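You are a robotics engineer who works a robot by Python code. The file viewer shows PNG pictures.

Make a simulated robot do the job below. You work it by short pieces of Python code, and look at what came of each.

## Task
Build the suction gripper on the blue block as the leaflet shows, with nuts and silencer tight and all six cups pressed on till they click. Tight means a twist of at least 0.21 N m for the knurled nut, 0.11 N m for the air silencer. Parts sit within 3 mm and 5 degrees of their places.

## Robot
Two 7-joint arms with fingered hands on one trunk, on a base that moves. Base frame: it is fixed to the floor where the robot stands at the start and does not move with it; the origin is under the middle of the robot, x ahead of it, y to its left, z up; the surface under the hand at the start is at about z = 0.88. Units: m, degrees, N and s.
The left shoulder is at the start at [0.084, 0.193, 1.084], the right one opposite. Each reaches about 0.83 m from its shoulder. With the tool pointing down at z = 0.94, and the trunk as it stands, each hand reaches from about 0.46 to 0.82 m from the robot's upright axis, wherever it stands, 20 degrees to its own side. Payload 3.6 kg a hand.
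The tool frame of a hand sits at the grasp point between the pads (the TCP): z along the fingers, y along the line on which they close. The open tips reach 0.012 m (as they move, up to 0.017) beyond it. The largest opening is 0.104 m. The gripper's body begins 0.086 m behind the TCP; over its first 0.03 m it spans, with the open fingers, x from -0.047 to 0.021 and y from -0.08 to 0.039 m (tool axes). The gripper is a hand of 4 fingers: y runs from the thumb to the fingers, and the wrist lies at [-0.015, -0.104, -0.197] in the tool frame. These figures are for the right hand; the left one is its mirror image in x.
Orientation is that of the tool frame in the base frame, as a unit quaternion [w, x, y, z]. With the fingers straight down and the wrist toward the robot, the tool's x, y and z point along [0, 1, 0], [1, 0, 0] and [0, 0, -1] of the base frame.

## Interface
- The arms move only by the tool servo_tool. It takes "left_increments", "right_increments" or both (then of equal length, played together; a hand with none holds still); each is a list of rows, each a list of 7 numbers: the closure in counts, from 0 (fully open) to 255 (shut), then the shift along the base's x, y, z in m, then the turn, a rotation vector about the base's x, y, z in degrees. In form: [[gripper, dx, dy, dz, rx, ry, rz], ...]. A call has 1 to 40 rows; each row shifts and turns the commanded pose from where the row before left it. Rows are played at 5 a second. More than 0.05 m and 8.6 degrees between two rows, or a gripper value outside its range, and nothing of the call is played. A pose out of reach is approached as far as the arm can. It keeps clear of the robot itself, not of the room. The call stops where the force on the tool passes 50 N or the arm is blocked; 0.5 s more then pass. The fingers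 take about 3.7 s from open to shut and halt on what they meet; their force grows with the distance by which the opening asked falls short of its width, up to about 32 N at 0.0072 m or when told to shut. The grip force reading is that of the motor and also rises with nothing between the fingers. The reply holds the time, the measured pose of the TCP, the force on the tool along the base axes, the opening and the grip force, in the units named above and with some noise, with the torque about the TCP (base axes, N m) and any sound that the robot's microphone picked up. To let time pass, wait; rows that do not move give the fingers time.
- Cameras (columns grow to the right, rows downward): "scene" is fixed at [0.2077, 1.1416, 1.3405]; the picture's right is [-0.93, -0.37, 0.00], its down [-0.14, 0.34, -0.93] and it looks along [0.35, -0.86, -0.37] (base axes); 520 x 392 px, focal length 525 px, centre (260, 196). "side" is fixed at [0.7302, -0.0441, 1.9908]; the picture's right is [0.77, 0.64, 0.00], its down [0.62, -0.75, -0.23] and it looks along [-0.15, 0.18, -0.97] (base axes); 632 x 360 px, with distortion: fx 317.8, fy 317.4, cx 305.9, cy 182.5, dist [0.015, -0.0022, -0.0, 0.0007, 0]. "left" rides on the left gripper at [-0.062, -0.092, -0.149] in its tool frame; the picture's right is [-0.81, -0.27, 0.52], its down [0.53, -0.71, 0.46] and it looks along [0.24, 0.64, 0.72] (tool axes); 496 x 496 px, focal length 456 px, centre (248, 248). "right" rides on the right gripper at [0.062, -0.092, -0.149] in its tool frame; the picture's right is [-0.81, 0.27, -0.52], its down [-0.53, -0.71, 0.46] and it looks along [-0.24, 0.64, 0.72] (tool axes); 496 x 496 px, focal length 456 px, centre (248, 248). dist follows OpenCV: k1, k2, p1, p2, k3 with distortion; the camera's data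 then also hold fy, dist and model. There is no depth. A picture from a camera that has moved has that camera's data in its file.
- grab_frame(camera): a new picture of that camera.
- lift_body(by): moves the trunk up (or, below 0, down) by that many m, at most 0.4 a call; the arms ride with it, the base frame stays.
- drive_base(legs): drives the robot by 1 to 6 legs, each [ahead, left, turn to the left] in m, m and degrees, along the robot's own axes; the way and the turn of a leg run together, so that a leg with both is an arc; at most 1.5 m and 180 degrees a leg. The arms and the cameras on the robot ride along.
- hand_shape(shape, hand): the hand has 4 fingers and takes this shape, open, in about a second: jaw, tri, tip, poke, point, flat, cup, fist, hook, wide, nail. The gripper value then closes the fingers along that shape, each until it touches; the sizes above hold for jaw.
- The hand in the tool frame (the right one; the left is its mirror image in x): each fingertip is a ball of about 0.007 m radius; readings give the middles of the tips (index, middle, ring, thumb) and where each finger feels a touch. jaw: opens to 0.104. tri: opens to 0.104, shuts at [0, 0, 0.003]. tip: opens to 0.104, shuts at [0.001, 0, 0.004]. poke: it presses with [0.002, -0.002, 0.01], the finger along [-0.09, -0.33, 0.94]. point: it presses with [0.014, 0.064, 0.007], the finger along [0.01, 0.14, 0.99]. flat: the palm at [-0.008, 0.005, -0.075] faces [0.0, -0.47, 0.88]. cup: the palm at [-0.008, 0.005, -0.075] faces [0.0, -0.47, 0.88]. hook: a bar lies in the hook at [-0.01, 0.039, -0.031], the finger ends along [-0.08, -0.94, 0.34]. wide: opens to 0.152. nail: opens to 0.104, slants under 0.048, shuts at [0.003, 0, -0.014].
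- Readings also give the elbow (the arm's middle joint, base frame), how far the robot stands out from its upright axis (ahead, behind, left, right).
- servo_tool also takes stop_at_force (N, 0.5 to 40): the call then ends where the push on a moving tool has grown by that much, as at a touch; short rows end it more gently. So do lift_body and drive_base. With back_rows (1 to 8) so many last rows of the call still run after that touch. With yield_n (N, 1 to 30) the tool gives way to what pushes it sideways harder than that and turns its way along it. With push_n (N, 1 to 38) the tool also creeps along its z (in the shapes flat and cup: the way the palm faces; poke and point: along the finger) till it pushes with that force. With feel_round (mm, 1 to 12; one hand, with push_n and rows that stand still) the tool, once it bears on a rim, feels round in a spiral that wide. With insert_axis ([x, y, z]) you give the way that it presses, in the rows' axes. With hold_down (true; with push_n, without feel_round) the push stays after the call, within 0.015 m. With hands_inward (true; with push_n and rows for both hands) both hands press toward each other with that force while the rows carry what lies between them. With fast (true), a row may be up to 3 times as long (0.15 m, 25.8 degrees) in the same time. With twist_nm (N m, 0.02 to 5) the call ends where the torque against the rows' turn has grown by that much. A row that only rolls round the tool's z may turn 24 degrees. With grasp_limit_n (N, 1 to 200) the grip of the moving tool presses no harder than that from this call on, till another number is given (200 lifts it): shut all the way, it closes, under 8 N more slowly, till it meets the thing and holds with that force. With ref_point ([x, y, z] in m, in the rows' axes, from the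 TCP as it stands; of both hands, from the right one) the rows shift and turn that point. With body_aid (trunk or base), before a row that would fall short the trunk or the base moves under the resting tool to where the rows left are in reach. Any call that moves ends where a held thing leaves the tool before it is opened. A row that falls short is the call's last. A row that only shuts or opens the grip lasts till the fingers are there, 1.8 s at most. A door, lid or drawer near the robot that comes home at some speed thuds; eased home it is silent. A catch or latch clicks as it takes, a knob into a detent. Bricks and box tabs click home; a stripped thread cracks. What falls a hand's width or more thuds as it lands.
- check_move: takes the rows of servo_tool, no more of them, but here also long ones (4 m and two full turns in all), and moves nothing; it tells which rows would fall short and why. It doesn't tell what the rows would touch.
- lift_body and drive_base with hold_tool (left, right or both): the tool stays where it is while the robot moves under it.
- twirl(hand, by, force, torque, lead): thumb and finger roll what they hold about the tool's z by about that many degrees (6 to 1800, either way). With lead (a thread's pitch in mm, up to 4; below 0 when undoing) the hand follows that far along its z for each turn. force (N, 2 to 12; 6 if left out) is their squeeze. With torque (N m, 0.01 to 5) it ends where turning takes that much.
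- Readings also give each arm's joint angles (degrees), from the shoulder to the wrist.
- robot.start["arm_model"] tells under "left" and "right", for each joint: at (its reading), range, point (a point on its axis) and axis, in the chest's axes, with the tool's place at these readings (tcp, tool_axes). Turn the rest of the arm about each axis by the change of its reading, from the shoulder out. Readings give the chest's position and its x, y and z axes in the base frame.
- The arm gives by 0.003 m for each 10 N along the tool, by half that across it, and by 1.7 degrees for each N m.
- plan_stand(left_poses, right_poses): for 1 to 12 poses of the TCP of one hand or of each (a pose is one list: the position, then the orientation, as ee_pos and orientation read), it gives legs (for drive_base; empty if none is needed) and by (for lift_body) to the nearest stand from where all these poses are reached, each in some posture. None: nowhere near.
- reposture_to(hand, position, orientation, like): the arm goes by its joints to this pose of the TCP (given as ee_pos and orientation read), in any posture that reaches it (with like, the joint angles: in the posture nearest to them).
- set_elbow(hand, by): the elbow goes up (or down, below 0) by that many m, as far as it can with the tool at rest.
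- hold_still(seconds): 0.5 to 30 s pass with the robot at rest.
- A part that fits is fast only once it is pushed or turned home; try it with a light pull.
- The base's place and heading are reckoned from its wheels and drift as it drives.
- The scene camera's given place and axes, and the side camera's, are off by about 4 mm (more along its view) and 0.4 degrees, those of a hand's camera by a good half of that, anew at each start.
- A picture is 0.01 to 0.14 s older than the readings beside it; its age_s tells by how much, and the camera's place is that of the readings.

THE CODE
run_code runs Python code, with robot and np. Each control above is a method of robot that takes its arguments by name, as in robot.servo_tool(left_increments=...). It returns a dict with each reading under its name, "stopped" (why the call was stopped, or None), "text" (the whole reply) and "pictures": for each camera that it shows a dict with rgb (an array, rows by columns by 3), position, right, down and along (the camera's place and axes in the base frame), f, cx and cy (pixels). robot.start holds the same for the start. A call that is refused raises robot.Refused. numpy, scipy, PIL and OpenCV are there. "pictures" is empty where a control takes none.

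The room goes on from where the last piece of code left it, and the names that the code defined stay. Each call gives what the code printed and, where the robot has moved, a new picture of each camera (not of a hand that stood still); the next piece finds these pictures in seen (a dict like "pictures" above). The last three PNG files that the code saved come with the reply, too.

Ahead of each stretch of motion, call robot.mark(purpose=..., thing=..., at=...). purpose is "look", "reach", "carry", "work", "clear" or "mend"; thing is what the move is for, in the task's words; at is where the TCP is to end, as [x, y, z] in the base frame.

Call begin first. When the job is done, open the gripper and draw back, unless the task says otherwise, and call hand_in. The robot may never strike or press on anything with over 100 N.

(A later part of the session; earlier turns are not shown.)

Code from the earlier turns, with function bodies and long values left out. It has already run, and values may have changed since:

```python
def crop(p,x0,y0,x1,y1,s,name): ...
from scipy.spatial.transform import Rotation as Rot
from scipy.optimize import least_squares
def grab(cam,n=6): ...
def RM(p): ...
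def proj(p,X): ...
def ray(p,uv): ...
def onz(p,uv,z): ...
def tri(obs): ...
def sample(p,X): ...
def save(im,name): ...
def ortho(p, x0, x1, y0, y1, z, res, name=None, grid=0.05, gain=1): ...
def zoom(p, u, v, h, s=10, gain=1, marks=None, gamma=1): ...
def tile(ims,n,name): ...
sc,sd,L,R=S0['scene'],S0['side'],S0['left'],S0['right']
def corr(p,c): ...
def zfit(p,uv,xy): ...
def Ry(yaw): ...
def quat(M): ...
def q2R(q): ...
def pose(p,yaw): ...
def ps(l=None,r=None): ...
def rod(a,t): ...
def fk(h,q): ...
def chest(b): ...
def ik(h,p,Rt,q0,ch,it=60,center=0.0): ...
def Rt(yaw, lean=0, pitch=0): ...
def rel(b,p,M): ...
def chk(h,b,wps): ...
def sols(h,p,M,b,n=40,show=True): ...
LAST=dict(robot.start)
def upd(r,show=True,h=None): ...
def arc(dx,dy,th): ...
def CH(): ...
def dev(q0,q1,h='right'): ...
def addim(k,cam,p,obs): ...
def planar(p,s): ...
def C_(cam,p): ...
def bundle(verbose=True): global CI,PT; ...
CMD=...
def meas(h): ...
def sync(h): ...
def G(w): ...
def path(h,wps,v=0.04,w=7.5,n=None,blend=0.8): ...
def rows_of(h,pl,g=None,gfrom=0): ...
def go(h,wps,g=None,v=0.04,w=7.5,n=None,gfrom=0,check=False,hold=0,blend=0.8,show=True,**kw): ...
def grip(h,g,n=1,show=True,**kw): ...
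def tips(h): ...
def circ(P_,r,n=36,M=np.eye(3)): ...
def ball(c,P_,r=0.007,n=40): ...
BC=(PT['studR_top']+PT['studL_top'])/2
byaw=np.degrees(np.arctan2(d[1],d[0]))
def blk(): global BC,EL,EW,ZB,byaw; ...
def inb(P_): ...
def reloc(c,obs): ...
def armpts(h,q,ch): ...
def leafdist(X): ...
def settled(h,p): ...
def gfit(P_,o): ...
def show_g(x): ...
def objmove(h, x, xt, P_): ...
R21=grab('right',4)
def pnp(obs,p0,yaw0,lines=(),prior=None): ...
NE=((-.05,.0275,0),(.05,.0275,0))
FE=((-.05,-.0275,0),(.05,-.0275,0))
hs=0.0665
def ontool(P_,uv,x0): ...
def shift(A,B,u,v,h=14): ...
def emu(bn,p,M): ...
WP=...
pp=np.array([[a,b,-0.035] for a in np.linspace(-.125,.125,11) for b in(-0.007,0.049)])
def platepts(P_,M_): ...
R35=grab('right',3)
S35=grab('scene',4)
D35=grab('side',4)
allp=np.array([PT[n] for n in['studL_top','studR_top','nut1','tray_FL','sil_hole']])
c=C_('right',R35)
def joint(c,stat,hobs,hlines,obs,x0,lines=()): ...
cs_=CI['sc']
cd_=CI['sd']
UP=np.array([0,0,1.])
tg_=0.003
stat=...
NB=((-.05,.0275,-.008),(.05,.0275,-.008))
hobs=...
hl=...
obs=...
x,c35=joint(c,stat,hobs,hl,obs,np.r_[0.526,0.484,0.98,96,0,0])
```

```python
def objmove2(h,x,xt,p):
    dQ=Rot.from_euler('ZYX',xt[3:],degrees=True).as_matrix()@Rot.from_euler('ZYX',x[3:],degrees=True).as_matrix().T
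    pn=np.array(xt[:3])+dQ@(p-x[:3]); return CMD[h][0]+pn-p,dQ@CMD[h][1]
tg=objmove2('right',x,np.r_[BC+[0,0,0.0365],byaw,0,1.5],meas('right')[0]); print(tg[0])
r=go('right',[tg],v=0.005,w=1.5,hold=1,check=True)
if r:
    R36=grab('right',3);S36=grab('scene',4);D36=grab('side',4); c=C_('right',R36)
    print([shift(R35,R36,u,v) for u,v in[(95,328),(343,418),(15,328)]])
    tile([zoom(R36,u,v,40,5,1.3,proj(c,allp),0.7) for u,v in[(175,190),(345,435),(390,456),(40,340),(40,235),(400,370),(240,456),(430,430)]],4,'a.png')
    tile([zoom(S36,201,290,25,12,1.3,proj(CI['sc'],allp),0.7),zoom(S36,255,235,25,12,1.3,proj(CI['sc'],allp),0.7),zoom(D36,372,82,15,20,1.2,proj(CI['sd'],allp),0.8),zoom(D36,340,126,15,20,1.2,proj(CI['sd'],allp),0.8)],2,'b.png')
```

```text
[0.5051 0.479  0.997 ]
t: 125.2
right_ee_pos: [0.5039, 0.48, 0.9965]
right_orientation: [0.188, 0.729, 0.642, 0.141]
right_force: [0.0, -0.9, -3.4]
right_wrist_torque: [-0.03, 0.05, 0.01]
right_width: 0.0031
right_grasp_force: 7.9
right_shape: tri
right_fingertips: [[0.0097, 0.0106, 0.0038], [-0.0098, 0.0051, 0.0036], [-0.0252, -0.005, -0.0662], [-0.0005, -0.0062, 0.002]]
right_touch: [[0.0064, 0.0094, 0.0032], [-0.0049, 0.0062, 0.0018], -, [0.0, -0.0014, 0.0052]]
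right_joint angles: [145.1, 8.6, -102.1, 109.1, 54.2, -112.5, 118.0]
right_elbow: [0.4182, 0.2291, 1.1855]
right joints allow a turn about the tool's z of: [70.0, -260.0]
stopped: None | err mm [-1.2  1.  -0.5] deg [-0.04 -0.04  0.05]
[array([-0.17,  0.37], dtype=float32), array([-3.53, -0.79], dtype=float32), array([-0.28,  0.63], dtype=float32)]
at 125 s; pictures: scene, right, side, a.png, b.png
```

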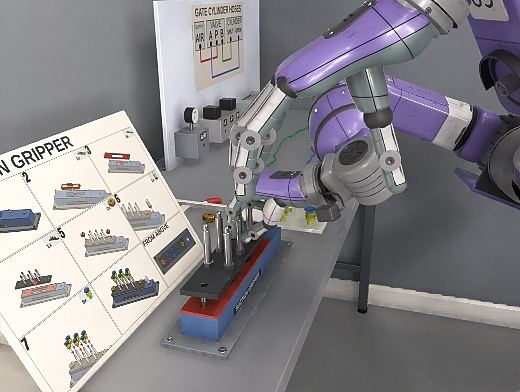

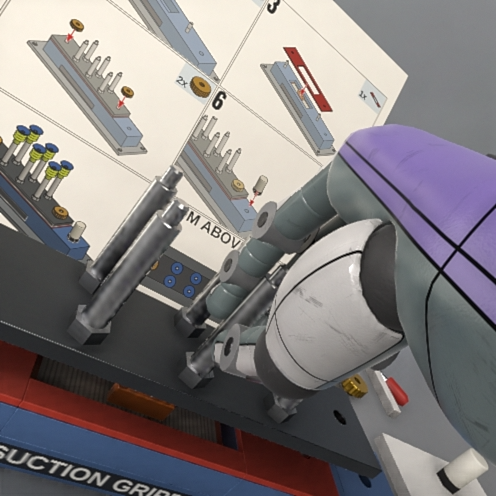

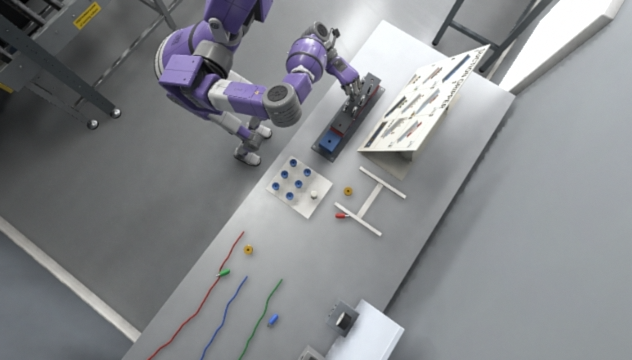

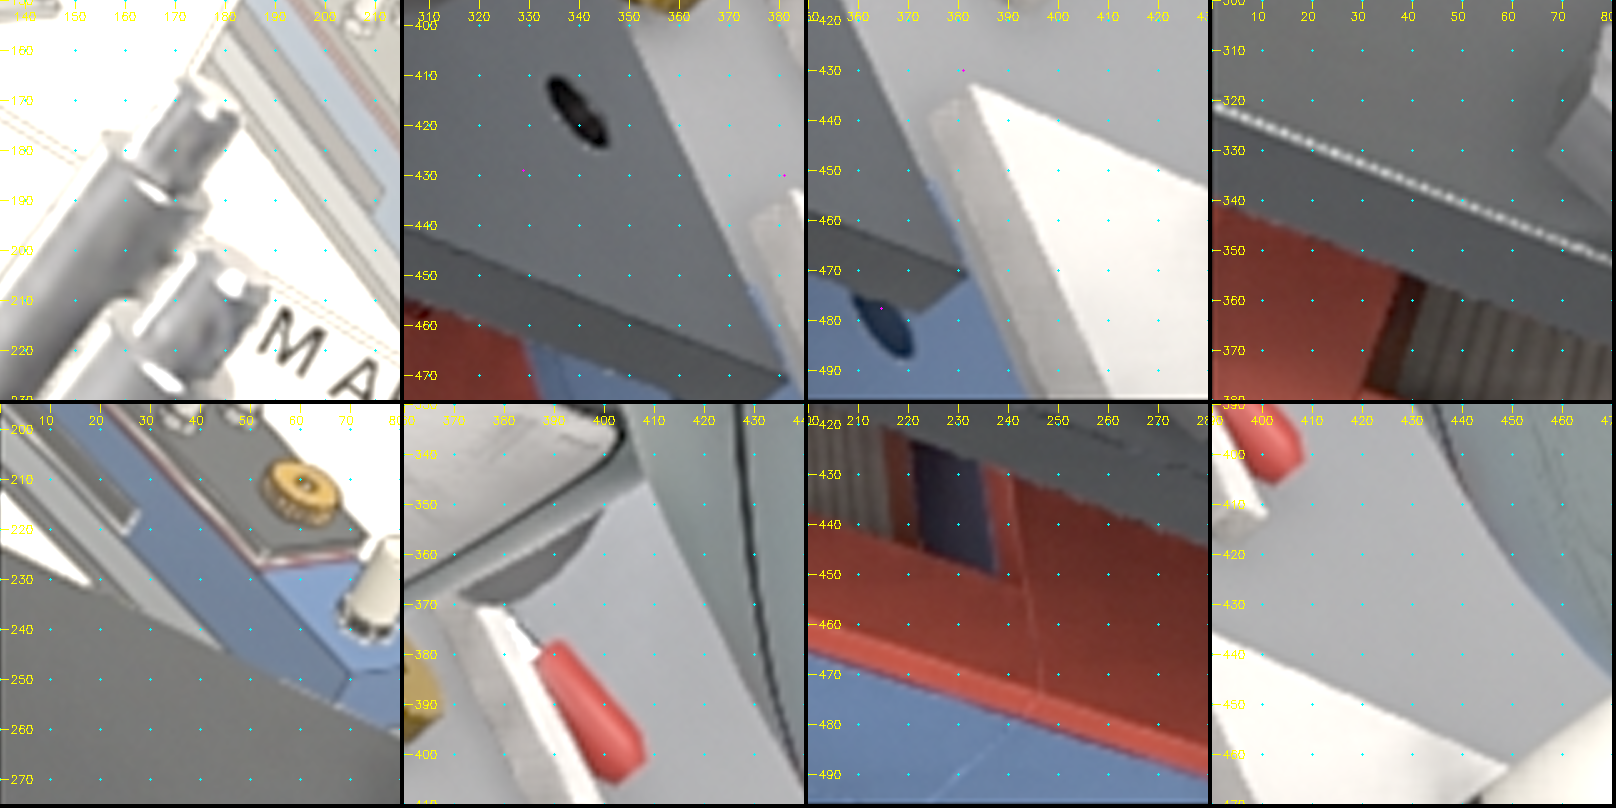

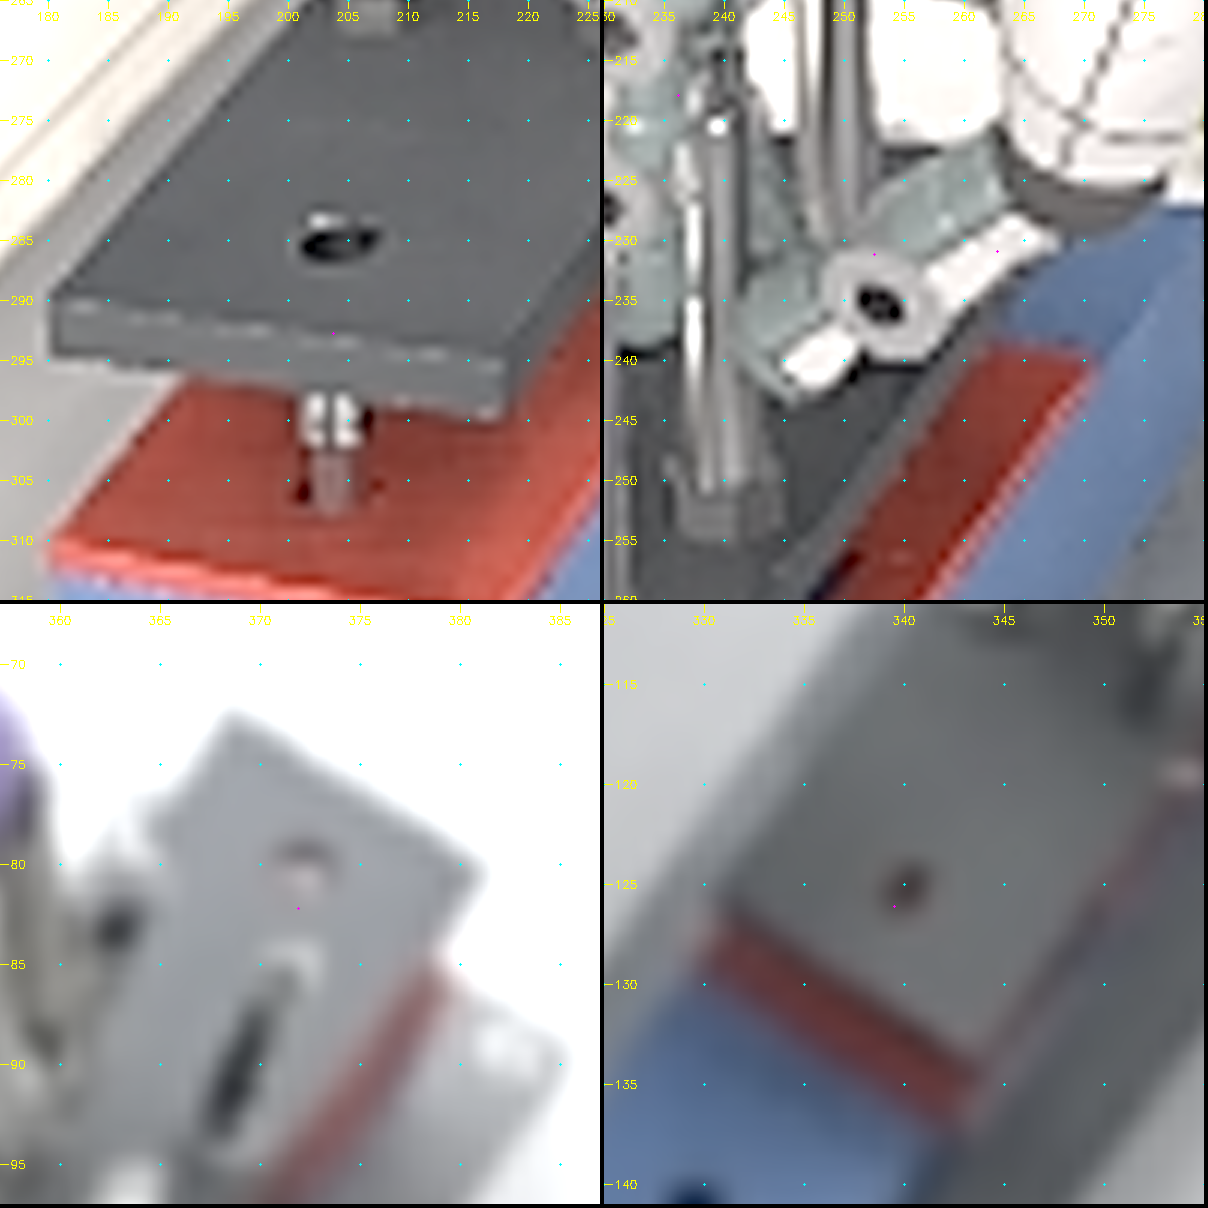

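```python
stat=[(PT['sil_hole'],(365,480.3),.8),(PT['tray_FL'],(382.3,432.5),.7),(BC+EL*.0555-EW*.016+UP*tg_,(29.8,377.7),1.5),(BC-EL*.0555-EW*.016+UP*tg_,(242.7,452.7),1.5)]
hobs=[((.05,.016,hs),(182.6,202.8),1),((.05,-.016,hs),(178.3,169.3),1),((-.105,0,0),(339.6,417.3),.6),((-.1245,.0275,0),(382.3,470.8),.7)]
hl=[(*NE,(0,320.7),.6),(*NE,(80,352),.6),(*NE,(305,440.3),.7),(*FE,(0,223.3),.6),(*FE,(80,261.3),.6),(*NB,(0,340),1),(*NB,(305,453.5),1)]
obs=[(cs_,(.1245,-.0275,0),(179.8,289.5),.4),(cs_,(.1245,.0275,0),(218,295.3),.4),(cs_,(.105,0,0),(204.3,285.2),.3),(cd_,(.1245,.0275,0),(368.6,72.0),.4),(cd_,(.1245,-.0275,0),(381.5,80.2),.4),(cd_,(.105,0,-.002),(372.2,80.2),.3),(cd_,(-.105,0,-.002),(340,125.2),.3)]
x,c36=joint(c,stat,hobs,hl,obs,np.r_[0.526,0.484,0.98,96,0,0]); Q=show_g(x)
print('hole bottoms',inb(x[:3]+Q@[.105,0,-.008]),inb(x[:3]+Q@[-.105,0,-.008]))
```

```text
pose [ 0.526   0.4842  0.9625 94.9031 -0.5933  1.6457] sd [0.0003 0.0004 0.0003 0.1121 0.1185 0.2946] 
 cam [-1.9 -0.2  0.6  0.  -1.3  7.5] 
 res [-0.1 -1.3 -0.5 -0.4  0.4  1.3 -0.9  0.5  0.6 -0.2  0.3 -0.9  0.5  0.1 -0.3 -0.4  0.6  0.7 -0.9 -0.5 -0.   0.3  0.4  0.2  0.4 -0.4 -0.   0.6  0.5  0.3 -0.2
 -0.3 -0.   0.7 -0.7 -0.4 -0.5 -0.6 -0.1  0.2  0.  -0.4  2.5]
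centre [ 0.2 -0.2 36.7] holeL [105.2  -1.7  37.8] holeR [-104.8    1.4   35.6]
hole bottoms [105.2  -1.9  29.8] [-104.7    1.1   27.6]
at 125 s; pictures: none, as the robot has not moved
```

```python
tg=objmove2('right',x,np.r_[BC+[0,0,0.035]+EW*0.0002,x[3]-0.78,0,1.2],meas('right')[0])
r=go('right',[tg],n=2,hold=1,show=False)
r=go('right',[(tg[0]+[0,0,-0.027],None)],v=0.003,stop_at_force=2.5)
S37=grab('scene',4);D37=grab('side',4)
tile([zoom(S37,201,294,25,12,1.3,None,0.7),zoom(S37,255,240,25,12,1.3,None,0.7),zoom(D37,372,82,15,20,1.2,proj(CI['sd'],allp),0.8),zoom(D37,340,126,15,20,1.2,proj(CI['sd'],allp),0.8)],2,'b.png')
```

```text
t: 128.6
right_ee_pos: [0.5043, 0.4795, 0.97]
right_orientation: [0.195, 0.733, 0.637, 0.14]
right_force: [-0.8, -0.9, -2.1]
right_wrist_torque: [0.01, 0.04, 0.02]
right_width: 0.003
right_grasp_force: 7.9
right_shape: tri
right_fingertips: [[0.0097, 0.0106, 0.0038], [-0.0098, 0.0051, 0.0036], [-0.0252, -0.005, -0.0662], [-0.0001, -0.0051, 0.0027]]
right_touch: [[0.0066, 0.009, 0.0028], [-0.0055, 0.0068, 0.0003], -, [0.0, -0.0012, 0.0054]]
right_joint angles: [145.1, 6.3, -106.9, 108.8, 54.9, -110.8, 122.6]
right_elbow: [0.4167, 0.2437, 1.1868]
right joints allow a turn about the tool's z of: [60.0, -270.0]
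stopped in row 11 (right hand): the force on the tool changed by as much as was asked; the commanded pose now lies on the row's line, as far along as the tool got
stopped: stopped in row 11 (right hand): the force on the tool changed by as much as was asked; the commanded pose now lies on the row's line, as far along as the tool got | err mm [-0.8 -0.   1.8] deg [ 0.02 -0.02 -0.02]
at 129 s; pictures: scene, right, side, b.png
```

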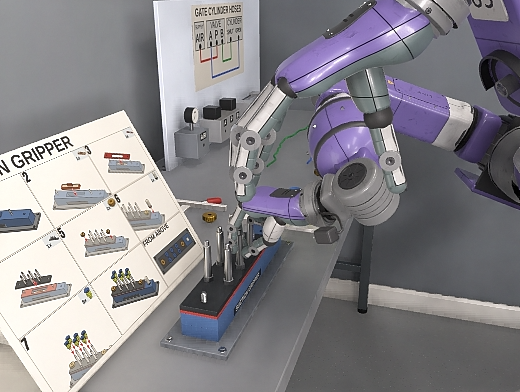

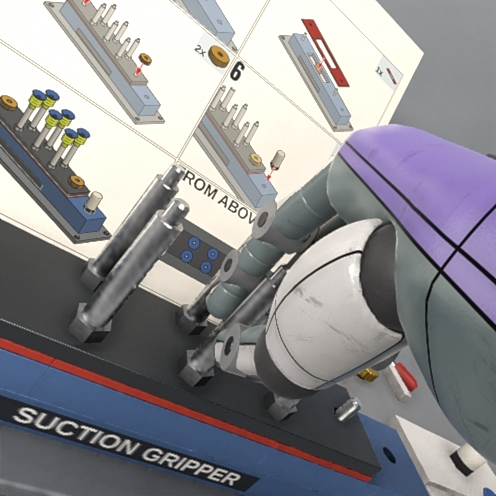

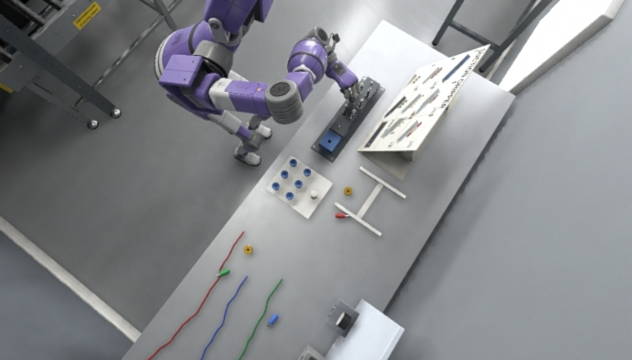

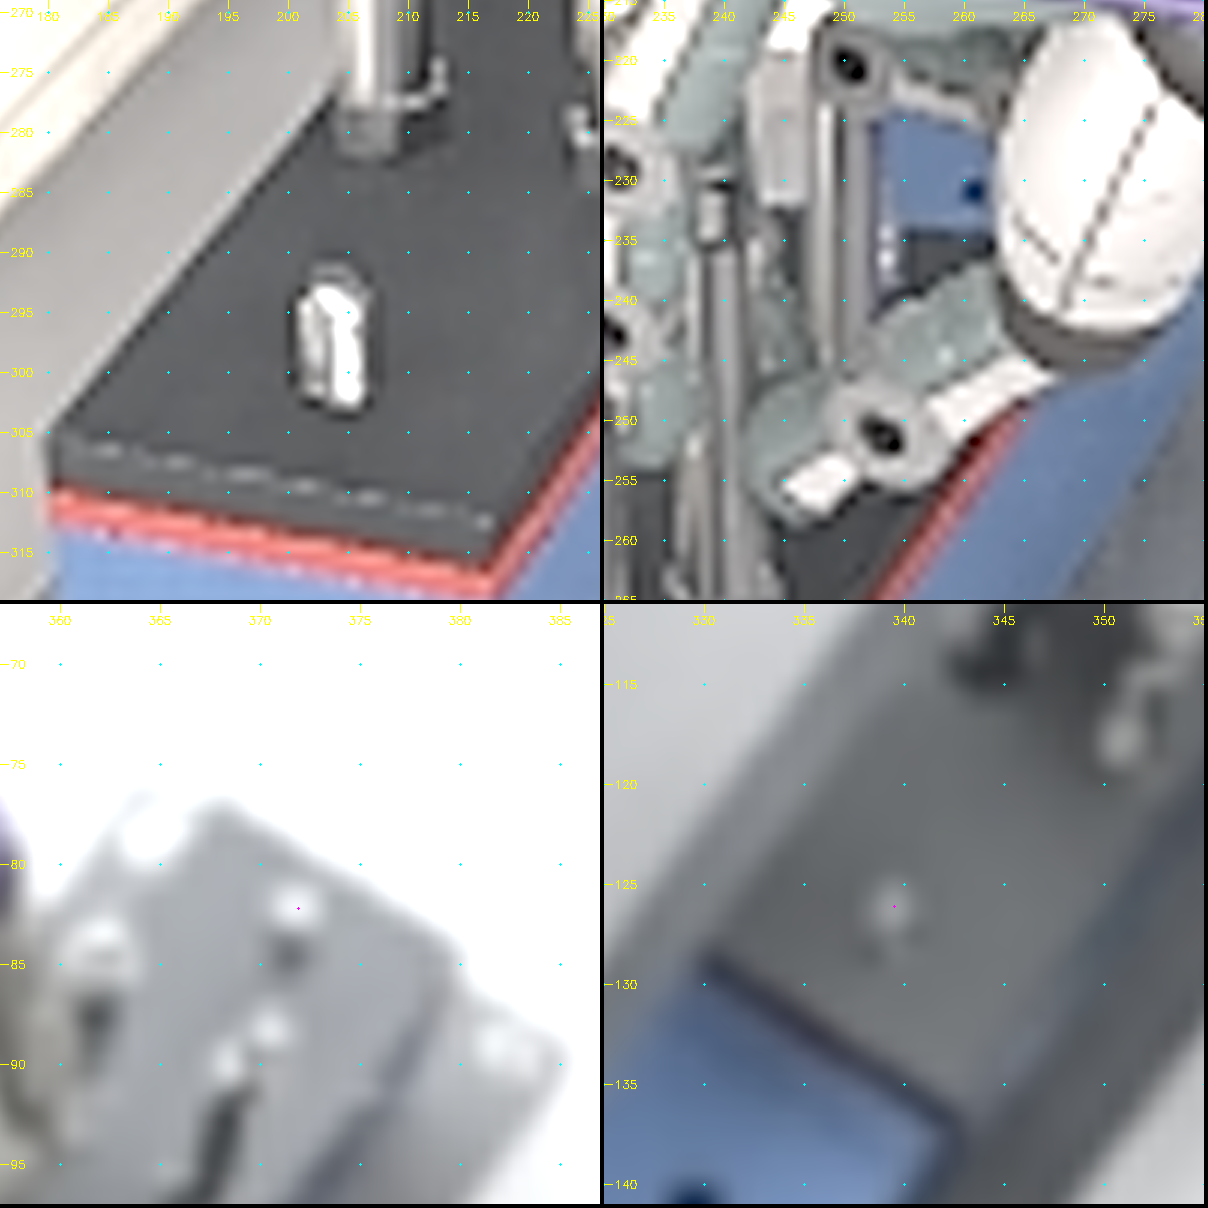

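```python
robot.mark(purpose='clear',thing='black plate with the six stems',at=[0.505,0.48,1.035])
r=grip('right',G(0.023),n=3,show=False); print(LAST['right_width'],LAST.get('right_touch') if 'right_touch' in r else None,LAST['right_force'])
p=CMD['right'][0]
r=go('right',[(p+[0.001,0,0.062],None)],v=0.012,show=False); print(r['stopped'])
PLUG1=onz(CI['sd'],(340.3,215.7),0.890)
robot.mark(purpose='mend',thing='red hose plug',at=[float(PLUG1[0]),float(PLUG1[1]),0.893])
r=go('right',[((0.55,0.40,1.05),Rt(-5,0,-12)),((0.66,0.21,1.02),Rt(-25,0,-3)),((0.715,0.132,0.955),Rt(-42,0,-1))],check=True,grasp_limit_n=200)
if r: r=upd(robot.hand_shape(shape='tip',hand='right'),h='right'); CMD['right'][2]=0
```

```text
0.0218 None [0.3, -0.1, 0.5]
None
t: 134.9
right_ee_pos: [0.7149, 0.1326, 0.9555]
right_orientation: [0.007, 0.913, 0.408, 0.002]
right_force: [0.3, 0.0, -0.4]
right_wrist_torque: [0.0, 0.02, -0.01]
right_width: 0.0216
right_grasp_force: 0.1
right_shape: tri
right_fingertips: [[0.0089, 0.0184, 0.0037], [-0.0078, 0.0184, 0.0038], [-0.0249, -0.0067, -0.055], [0.0006, -0.0201, 0.0025]]
right_joint angles: [144.6, 51.3, -109.5, 80.3, 65.3, -88.6, 89.0]
right_elbow: [0.4064, 0.0037, 1.1482]
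right joints allow a turn about the tool's z of: [60.0, -130.0]
stopped: None | err mm [-0.1  0.6  0.5] deg [0.03 0.21 0.16]
t: 135.8
right_ee_pos: [0.7147, 0.1327, 0.9558]
right_orientation: [0.008, 0.913, 0.409, 0.003]
right_force: [0.1, -0.2, 0.0]
right_wrist_torque: [-0.01, -0.04, -0.04]
right_width: 0.104
right_grasp_force: 0.0
right_shape: tip
right_fingertips: [[0.0006, 0.0579, 0.0033], [-0.009, -0.0039, -0.0417], [-0.0249, -0.0067, -0.055], [-0.0001, -0.0591, 0.0027]]
right_joint angles: [144.6, 51.3, -109.6, 80.5, 65.2, -88.6, 89.1]
right_elbow: [0.4064, 0.0037, 1.1482]
at 136 s; pictures: scene, right, side
```

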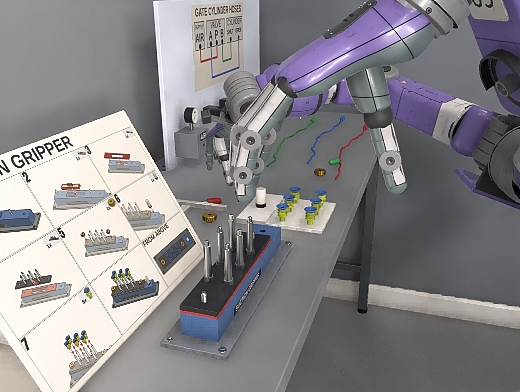

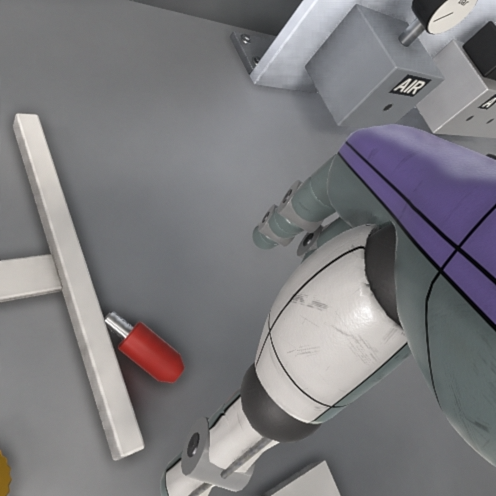

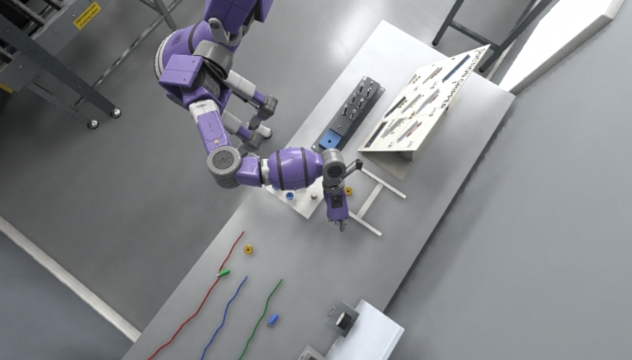

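```python
R38=grab('right',3); c=C_('right',R38); allp=np.array(list(PT.values())); S38=grab('scene',6); D38=grab('side',6)
tile([zoom(R38,u,v,h_,200/h_,1.1,proj(c,allp)) for u,v,h_ in[(145,347,50),(27,120,25),(130,450,25),(325,468,25),(388,108,25)]],3,'a.png')
tile([zoom(S38,228,250,45,10,1.1,proj(CI['sc'],[BC+EL*a+EW*b+UP*(0.011+hs) for a in(-.05,0,.05) for b in(-.016,.016)]))],1,'b.png')
```

```text
at 136 s; pictures: a.png, b.png
```

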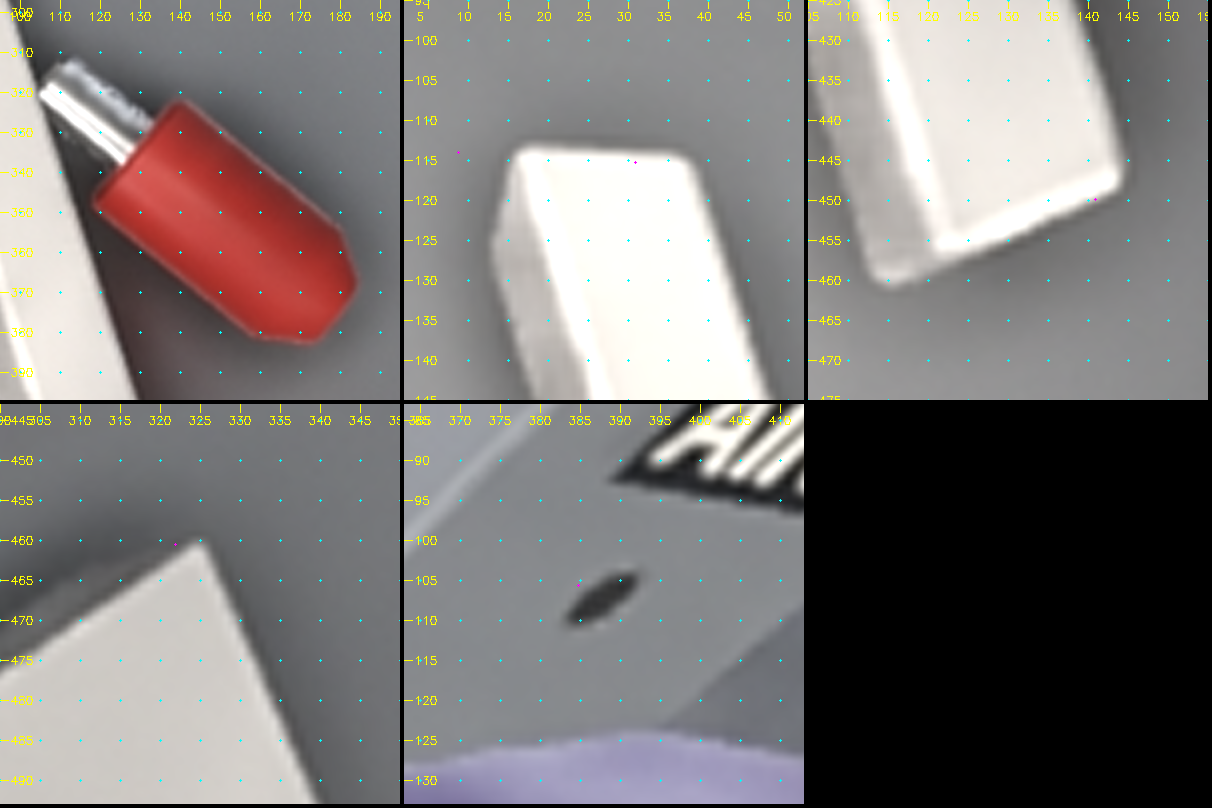

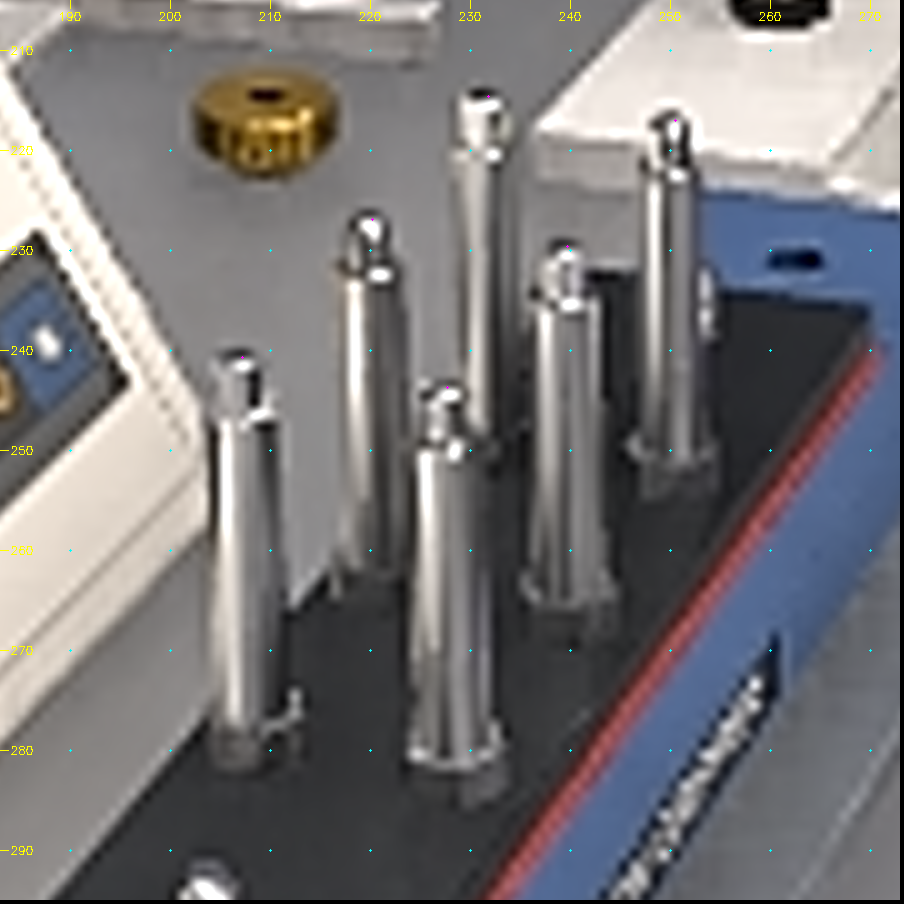

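```python
addim('R35','right',R35,dict(nut1=(379.7,393),tray_FL=(402.7,447.8)))
addim('R36','right',R36,dict(sil_hole=(365,480.3),tray_FL=(382.3,432.5)))
addim('R38','right',R38,dict(H1=(38.6,114),H2=(15.8,112.8),H3=(144.3,448),tray_FR=(325.4,459.8),air=(387.9,107.4)))
bundle(['nut1','nut2','sil_top','studL_top','studR_top','sil_hole','tray_FR','tray_FL','H3','air']); blk()
c=CI['R38']; zc=0.8885
a0,a1,b0_,b1=[onz(c,uv,zc) for uv in[(140,321.5),(117.8,348),(180.3,355),(159,381)]]
d=(a0+a1-b0_-b1); plyaw=np.degrees(np.arctan2(d[1],d[0])); print((a0+a1)/2,(b0_+b1)/2,np.linalg.norm(a0-a1),np.linalg.norm(b0_-b1),plyaw,onz(c,(179,375),zc),onz(c,(109,316),zc))
hb=[onz(c,uv,0.892) for uv in[(104,320),(129,397)]];print(hb)
PLUG0=onz(CI['sd'],(343.3,241.4),zc);print(PLUG0,onz(CI['sd'],(340.3,215.7),zc))
c=CI['R21'];n1=PT['nut1']
tile([zoom(R21,347,105,25,12,1,proj(c,np.r_[circ(n1,0.015),circ(n1-UP*0.010,0.015),circ(n1-UP*0.014,0.011)])),zoom(R21,228,55,50,6,1,proj(c,np.r_[circ(PT['sil_top'],0.01),circ(PT['sil_top']-UP*0.034,0.01),circ(PT['sil_top']-UP*0.042,0.012)])),zoom(R21,85,40,40,7.5,1,proj(c,np.concatenate([circ(PT['cupFR']-UP*h_,r_) for h_,r_ in[(0,.013),(.010,.0105),(.015,.0105),(.020,.0105),(.033,.006)]])))],3,'a.png')
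```

```text
scene [ 1.8  0.8 -2.1] [ 0.19 -0.35  0.09]
side [-1.4  1.3  0.5] [0.14 0.06 0.13]
left [0.6 2.  3.2] [-0.1   0.02 -0.02]
right [ 0.   1.3 -0.2] [ 0.2   0.19 -0.2 ]
stands {0: array([ 0.9,  0.3, -5.6]), 1: array([ 0.7, -0.3, -4.9]), 2: array([ 0.1, -0.1, -4.5])} D {'L': array([0. , 0.1, 0.1]), 'R': array([ 0.2, -0.2, -0.1]), 'R1': array([-0.6, -0.1, -0.5]), 'R2': array([-0.3,  0.3,  0.4]), 'R3': array([ 0.3, -0.2, -0. ]), 'R9': array([-0.1,  0.4, -0.1]), 'R11': array([ 0.2,  0.1, -0. ]), 'R21': array([-0. , -0.1, -0.1]), 'R12': array([-0.2,  0.1, -0.1]), 'R17': array([ 0.3, -0.1,  0.1]), 'R35': array([-0.1, -0.3,  0.1]), 'R36': array([ 0.2, -0.1,  0. ]), 'R38': array([0. , 0.5, 0.1])}
nut1 [0.6984 0.2252 0.8936] {'sc': (-0.2, 0.1), 'sd': (0.1, 0.0), 'L': (0.1, -0.0), 'R21': (-0.2, -0.1), 'R35': (0.1, -0.1)}
nut2 [ 0.5602 -0.1494  0.8936] {'sc': (-0.2, -0.1), 'sd': (-0.1, -0.0), 'R': (-0.1, 0.1)}
sil_top [0.6153 0.1347 0.9324] {'sc': (0.1, -0.1), 'sd': (-0.1, -0.3), 'R': (0.0, 0.1), 'R21': (0.1, 0.1)}
studL_top [0.5203 0.587  0.9493] {'sc': (0.2, -0.4), 'L': (-0.0, 0.1), 'R9': (0.1, 0.4), 'R11': (-0.1, -0.2)}
studR_top [0.5344 0.3773 0.9493] {'sc': (0.1, 0.2), 'L': (-0.2, 0.4), 'R1': (-0.8, -0.1), 'R11': (0.4, 0.3)}
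sil_hole [0.538  0.3196 0.9238] {'sc': (0.1, -0.0), 'sd': (0.1, -0.1), 'L': (-0.0, -0.0), 'R1': (-0.1, 0.0), 'R36': (0.2, -0.2)}
tray_FR [0.651  0.0589 0.8907] {'sd': (-0.1, -0.1), 'R': (0.1, 0.2), 'R21': (0.1, -0.0), 'R38': (-0.0, -0.0)}
tray_FL [0.6404 0.2138 0.8907] {'sc': (0.1, -0.2), 'sd': (-0.1, -0.1), 'L': (0.2, 0.0), 'R35': (-0.3, -0.3), 'R36': (0.0, 0.1)}
H3 [0.6897 0.1566 0.8902] {'L': (0.1, 0.4), 'sd': (0.0, 0.4), 'sc': (-0.2, -0.0), 'R': (-0.9, -0.2), 'R21': (0.4, -0.2), 'R38': (0.4, -0.1)}
air [ 0.8884 -0.1164  0.9385] {'sc': (-0.1, -0.1), 'R': (0.3, 0.3), 'R2': (-0.2, -0.0), 'R38': (0.0, -0.1)}
block [0.5275 0.4824 0.9238] 93.7992955937837
[0.7431 0.1492 0.8885] [0.722  0.1328 0.8885] 0.018564899533568862 0.018371015535110096 37.811712569601035 [0.7172 0.1291 0.8885] [0.7543 0.1569 0.8885]
[array([0.7516, 0.1612, 0.892 ]), array([0.713 , 0.1586, 0.892 ])]
[0.7922 0.0763 0.8885] [0.7305 0.1395 0.8885]
at 136 s; pictures: a.png
```

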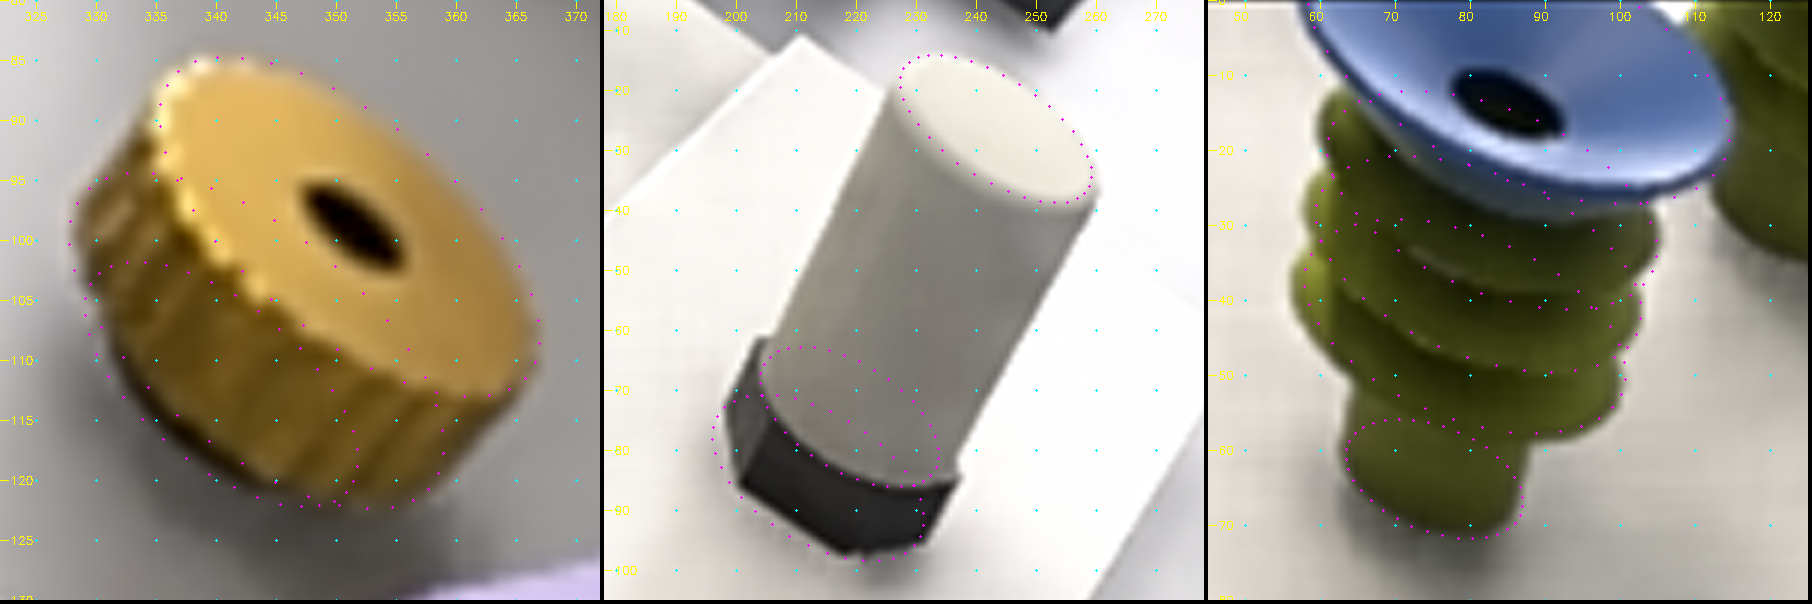

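```python
M=Rt(-50,0,-1); Pp=np.array([0.7265,0.1363,0])+Ry(-50)[:,1]*0.0022
r=go('right',[((Pp[0],Pp[1],0.935),M),((Pp[0],Pp[1],0.914),None)],g=G(0.026),v=0.006,show=False); print(LAST['right_width'],meas('right')[0]-Pp)
r=go('right',[((Pp[0],Pp[1],0.8925),None)],v=0.004,stop_at_force=2.5)
print(tips('right'))
if not r['stopped'] or meas('right')[0][2]<0.895:
    r=grip('right',G(0.008),n=4,grasp_limit_n=6)
```

```text
0.0255 [0.0002 0.0012 0.9147]
t: 140.7
right_ee_pos: [0.7287, 0.1339, 0.895]
right_orientation: [0.006, 0.94, 0.342, 0.002]
right_force: [1.3, -2.7, 0.9]
right_wrist_torque: [0.01, -0.02, 0.04]
right_width: 0.0273
right_grasp_force: 0.1
right_shape: tip
right_fingertips: [[-0.0001, 0.0201, 0.0041], [-0.0091, -0.0036, -0.0468], [-0.0249, -0.0067, -0.055], [0.0002, -0.0201, 0.0033]]
right_touch: [-, -, -, [0.0044, -0.0274, 0.0023]]
right_joint angles: [136.2, 47.1, -109.3, 73.7, 63.4, -86.9, 97.6]
right_elbow: [0.42, 0.0252, 1.123]
right joints allow a turn about the tool's z of: [50.0, -130.0]
stopped in row 8 (right hand): the force on the tool changed by as much as was asked; the commanded pose now lies on the row's line, as far along as the tool got
stopped: stopped in row 8 (right hand): the force on the tool changed by as much as was asked; the commanded pose now lies on the row's line, as far along as the tool got | err mm [ 0.8 -0.7  2.5] deg [ 0.2   0.19 -0.01]
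[[0.7416 0.1184 0.8912]
 [0.719  0.1313 0.9418]
 [0.7049 0.1236 0.9499]
 [0.716  0.1494 0.8914]]
at 141 s; pictures: scene, right, side
```

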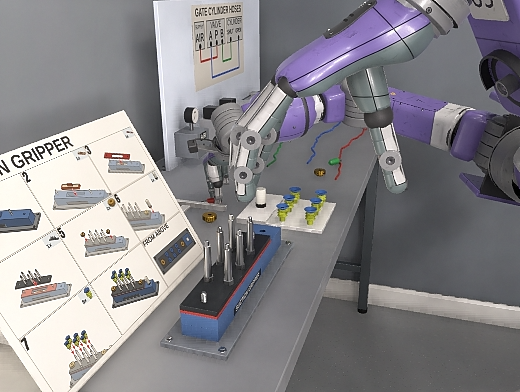

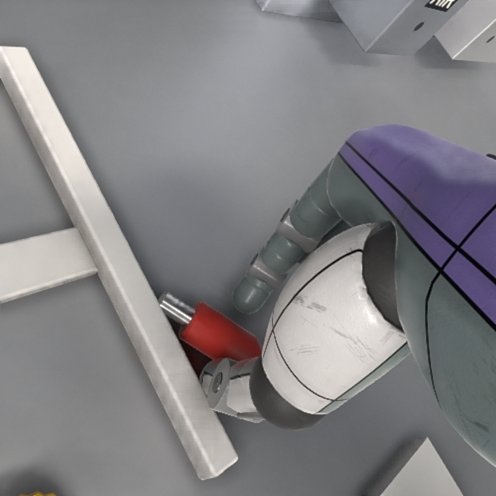

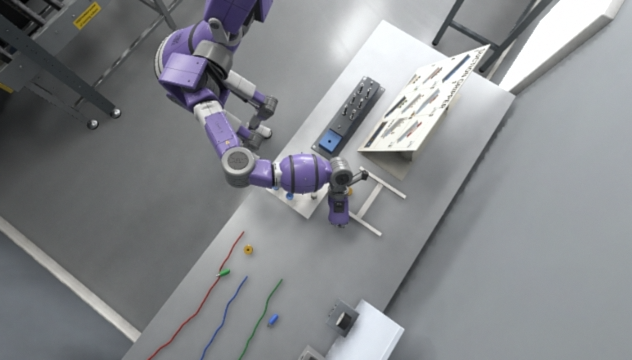

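```python
p=CMD['right'][0]+Ry(-50)[:,1]*0.0012+[0,-0.0006,0]
r=go('right',[(p,None),((p[0],p[1],0.8918),None)],v=0.0015,show=False)
r=grip('right',G(0.008),n=4,grasp_limit_n=6); print(tips('right'))
r=go('right',[(CMD['right'][0]+[0.002,-0.004,0.018],None)],v=0.006)
```

```text
t: 143.9
right_ee_pos: [0.7282, 0.1349, 0.893]
right_orientation: [0.005, 0.939, 0.344, 0.003]
right_force: [-0.2, 1.5, 2.8]
right_mean force: [-0.59, -0.02, 3.41]
right_wrist_torque: [0.01, 0.0, 0.02]
right_width: 0.0124
right_grasp_force: 6.3
right_shape: tip
right_fingertips: [[0.0012, 0.0131, 0.0037], [-0.0077, -0.0028, -0.0574], [-0.0251, -0.0065, -0.0637], [-0.0016, -0.0154, 0.0025]]
right_touch: [[0.0016, 0.0092, 0.0053], -, -, [-0.0001, -0.0113, 0.0045]]
right_joint angles: [135.8, 47.0, -109.2, 73.5, 63.3, -86.6, 97.7]
right_elbow: [0.4244, 0.0266, 1.1213]
right joints allow a turn about the tool's z of: [50.0, -130.0]
[[0.7376 0.1256 0.8895]
 [0.72   0.1325 0.9503]
 [0.7043 0.1241 0.9566]
 [0.7171 0.1456 0.8903]]
t: 145.4
right_ee_pos: [0.7299, 0.1293, 0.9093]
right_orientation: [0.006, 0.939, 0.343, 0.0]
right_force: [0.1, -0.4, 0.2]
right_wrist_torque: [-0.03, 0.01, 0.02]
right_width: 0.0123
right_grasp_force: 6.1
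right_shape: tip
right_fingertips: [[0.0012, 0.0131, 0.0037], [-0.008, -0.0016, -0.0586], [-0.0246, -0.0051, -0.0655], [-0.0015, -0.0145, 0.0033]]
right_touch: [[0.0009, 0.0078, 0.0041], -, -, [-0.0014, -0.0095, 0.0035]]
right_joint angles: [137.2, 47.4, -108.3, 72.8, 63.5, -87.9, 95.6]
right_elbow: [0.4218, 0.0278, 1.123]
right joints allow a turn about the tool's z of: [40.0, -130.0]
stopped: None | err mm [-1.6  0.9 -0.5] deg [0.12 0.41 0.13]
at 145 s; pictures: scene, right, side
```

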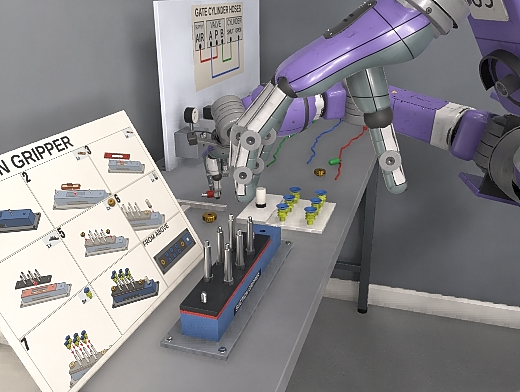

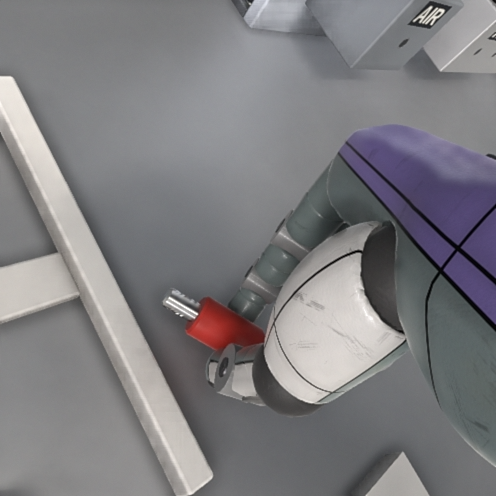

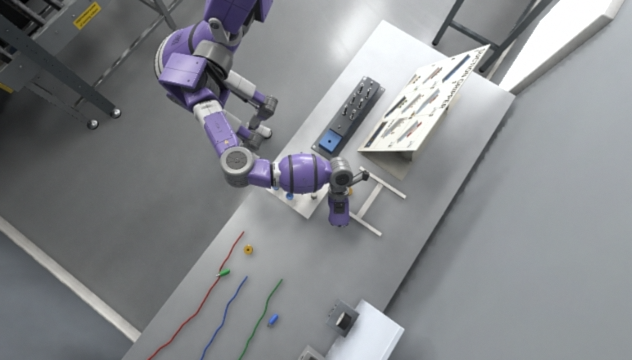

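```python
M=Rt(-40,0,-1); Pp=PLUG0-0.005*np.array([np.cos(np.radians(54)),np.sin(np.radians(54)),0])+M[:,1]*0.001
robot.mark(purpose='mend',thing='red hose plug',at=[float(Pp[0]),float(Pp[1]),0.893])
r=go('right',[((Pp[0]-0.005,Pp[1]+0.005,0.912),M),((Pp[0],Pp[1],0.900),None)],v=0.018,show=False)
r=go('right',[((Pp[0],Pp[1],0.890),None)],v=0.002,stop_at_force=2)
r=grip('right',G(0.028),n=3,show=False)
r=go('right',[(CMD['right'][0]+[0,0,0.03],None)],v=0.012,show=False)
D39=grab('side',4);S39=grab('scene',4)
tile([zoom(sd,343,238,18,10),zoom(D39,343,238,18,10),zoom(sc,203,190,18,10),zoom(S39,203,190,18,10)],4,'b.png')
```

```text
t: 148.8
right_ee_pos: [0.791, 0.0728, 0.8925]
right_orientation: [0.006, 0.905, 0.425, 0.002]
right_force: [-0.2, -0.2, 0.5]
right_wrist_torque: [0.0, 0.01, 0.01]
right_width: 0.0127
right_grasp_force: 6.0
right_shape: tip
right_fingertips: [[0.0007, 0.0133, 0.0036], [-0.008, -0.0016, -0.0586], [-0.025, -0.0034, -0.0664], [-0.0002, -0.0149, 0.003]]
right_touch: [[0.001, 0.0084, 0.0041], -, -, [0.0003, -0.01, 0.0029]]
right_joint angles: [131.7, 46.8, -105.1, 54.0, 63.9, -71.9, 72.9]
right_elbow: [0.4262, 0.0294, 1.1058]
right joints allow a turn about the tool's z of: [30.0, -80.0]
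stopped in row 6 (right hand): the force on the tool changed by as much as was asked; the commanded pose now lies on the row's line, as far along as the tool got
stopped: stopped in row 6 (right hand): the force on the tool changed by as much as was asked; the commanded pose now lies on the row's line, as far along as the tool got | err mm [0.9 1.2 2.5] deg [0.11 0.27 0.31]
at 152 s; pictures: scene, right, side, b.png
```

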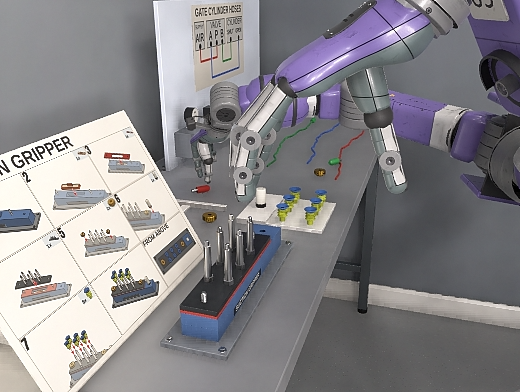

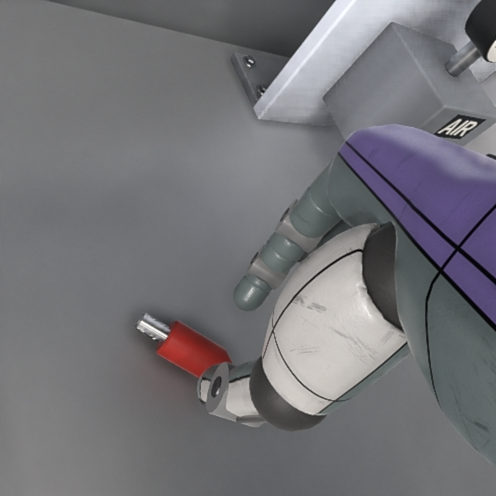

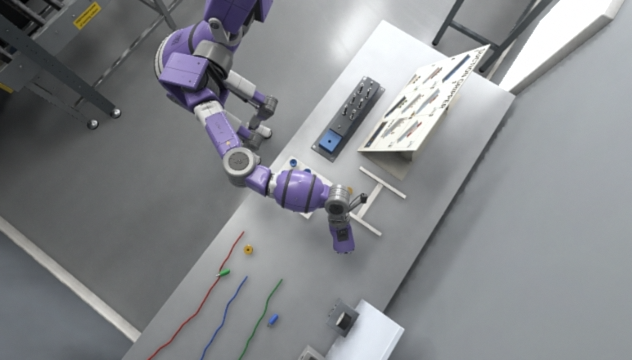

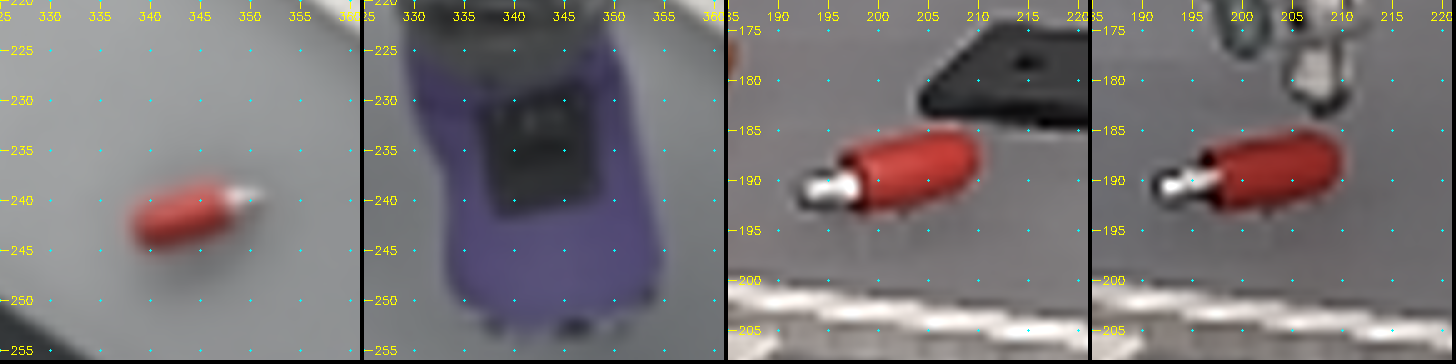

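```python
n1=PT['nut1']; robot.mark(purpose='reach',thing='knurled nut',at=[float(n1[0]),float(n1[1]),0.8935])
M=Rt(15,0,-1.5); t_=n1+M[:,1]*0.001
r=go('right',[((0.77,0.11,0.95),Rt(-28,0,-1.5)),((t_[0]+0.005,t_[1]-0.01,0.945),M),((t_[0],t_[1],0.917),None)],g=G(0.042),v=0.03,check=True,grasp_limit_n=200)
R40=grab('right',3); c=C_('right',R40); T=tips('right')
save(zoom(R40,225,345,75,6,1.2,proj(c,np.r_[circ(n1,0.015),circ(n1,0.004,12),ball(c,T[0])])),'a.png')
```

```text
t: 154.7
right_ee_pos: [0.6974, 0.2249, 0.9161]
right_orientation: [0.007, 0.606, 0.795, 0.009]
right_force: [-0.1, 0.8, -0.8]
right_wrist_torque: [-0.03, 0.0, -0.01]
right_width: 0.0399
right_grasp_force: 0.1
right_shape: tip
right_fingertips: [[0.0003, 0.028, 0.0041], [-0.0078, -0.0031, -0.0468], [-0.0254, -0.007, -0.0561], [-0.0004, -0.0284, 0.0024]]
right_joint angles: [136.1, 58.3, -101.8, 91.1, 70.8, -58.9, 44.0]
right_elbow: [0.3959, -0.0253, 1.1135]
right joints allow a turn about the tool's z of: [120.0, -90.0]
stopped: None | err mm [-2.  -0.6 -0.9] deg [-0.06  0.18  0.37]
at 155 s; pictures: scene, right, side, a.png
```

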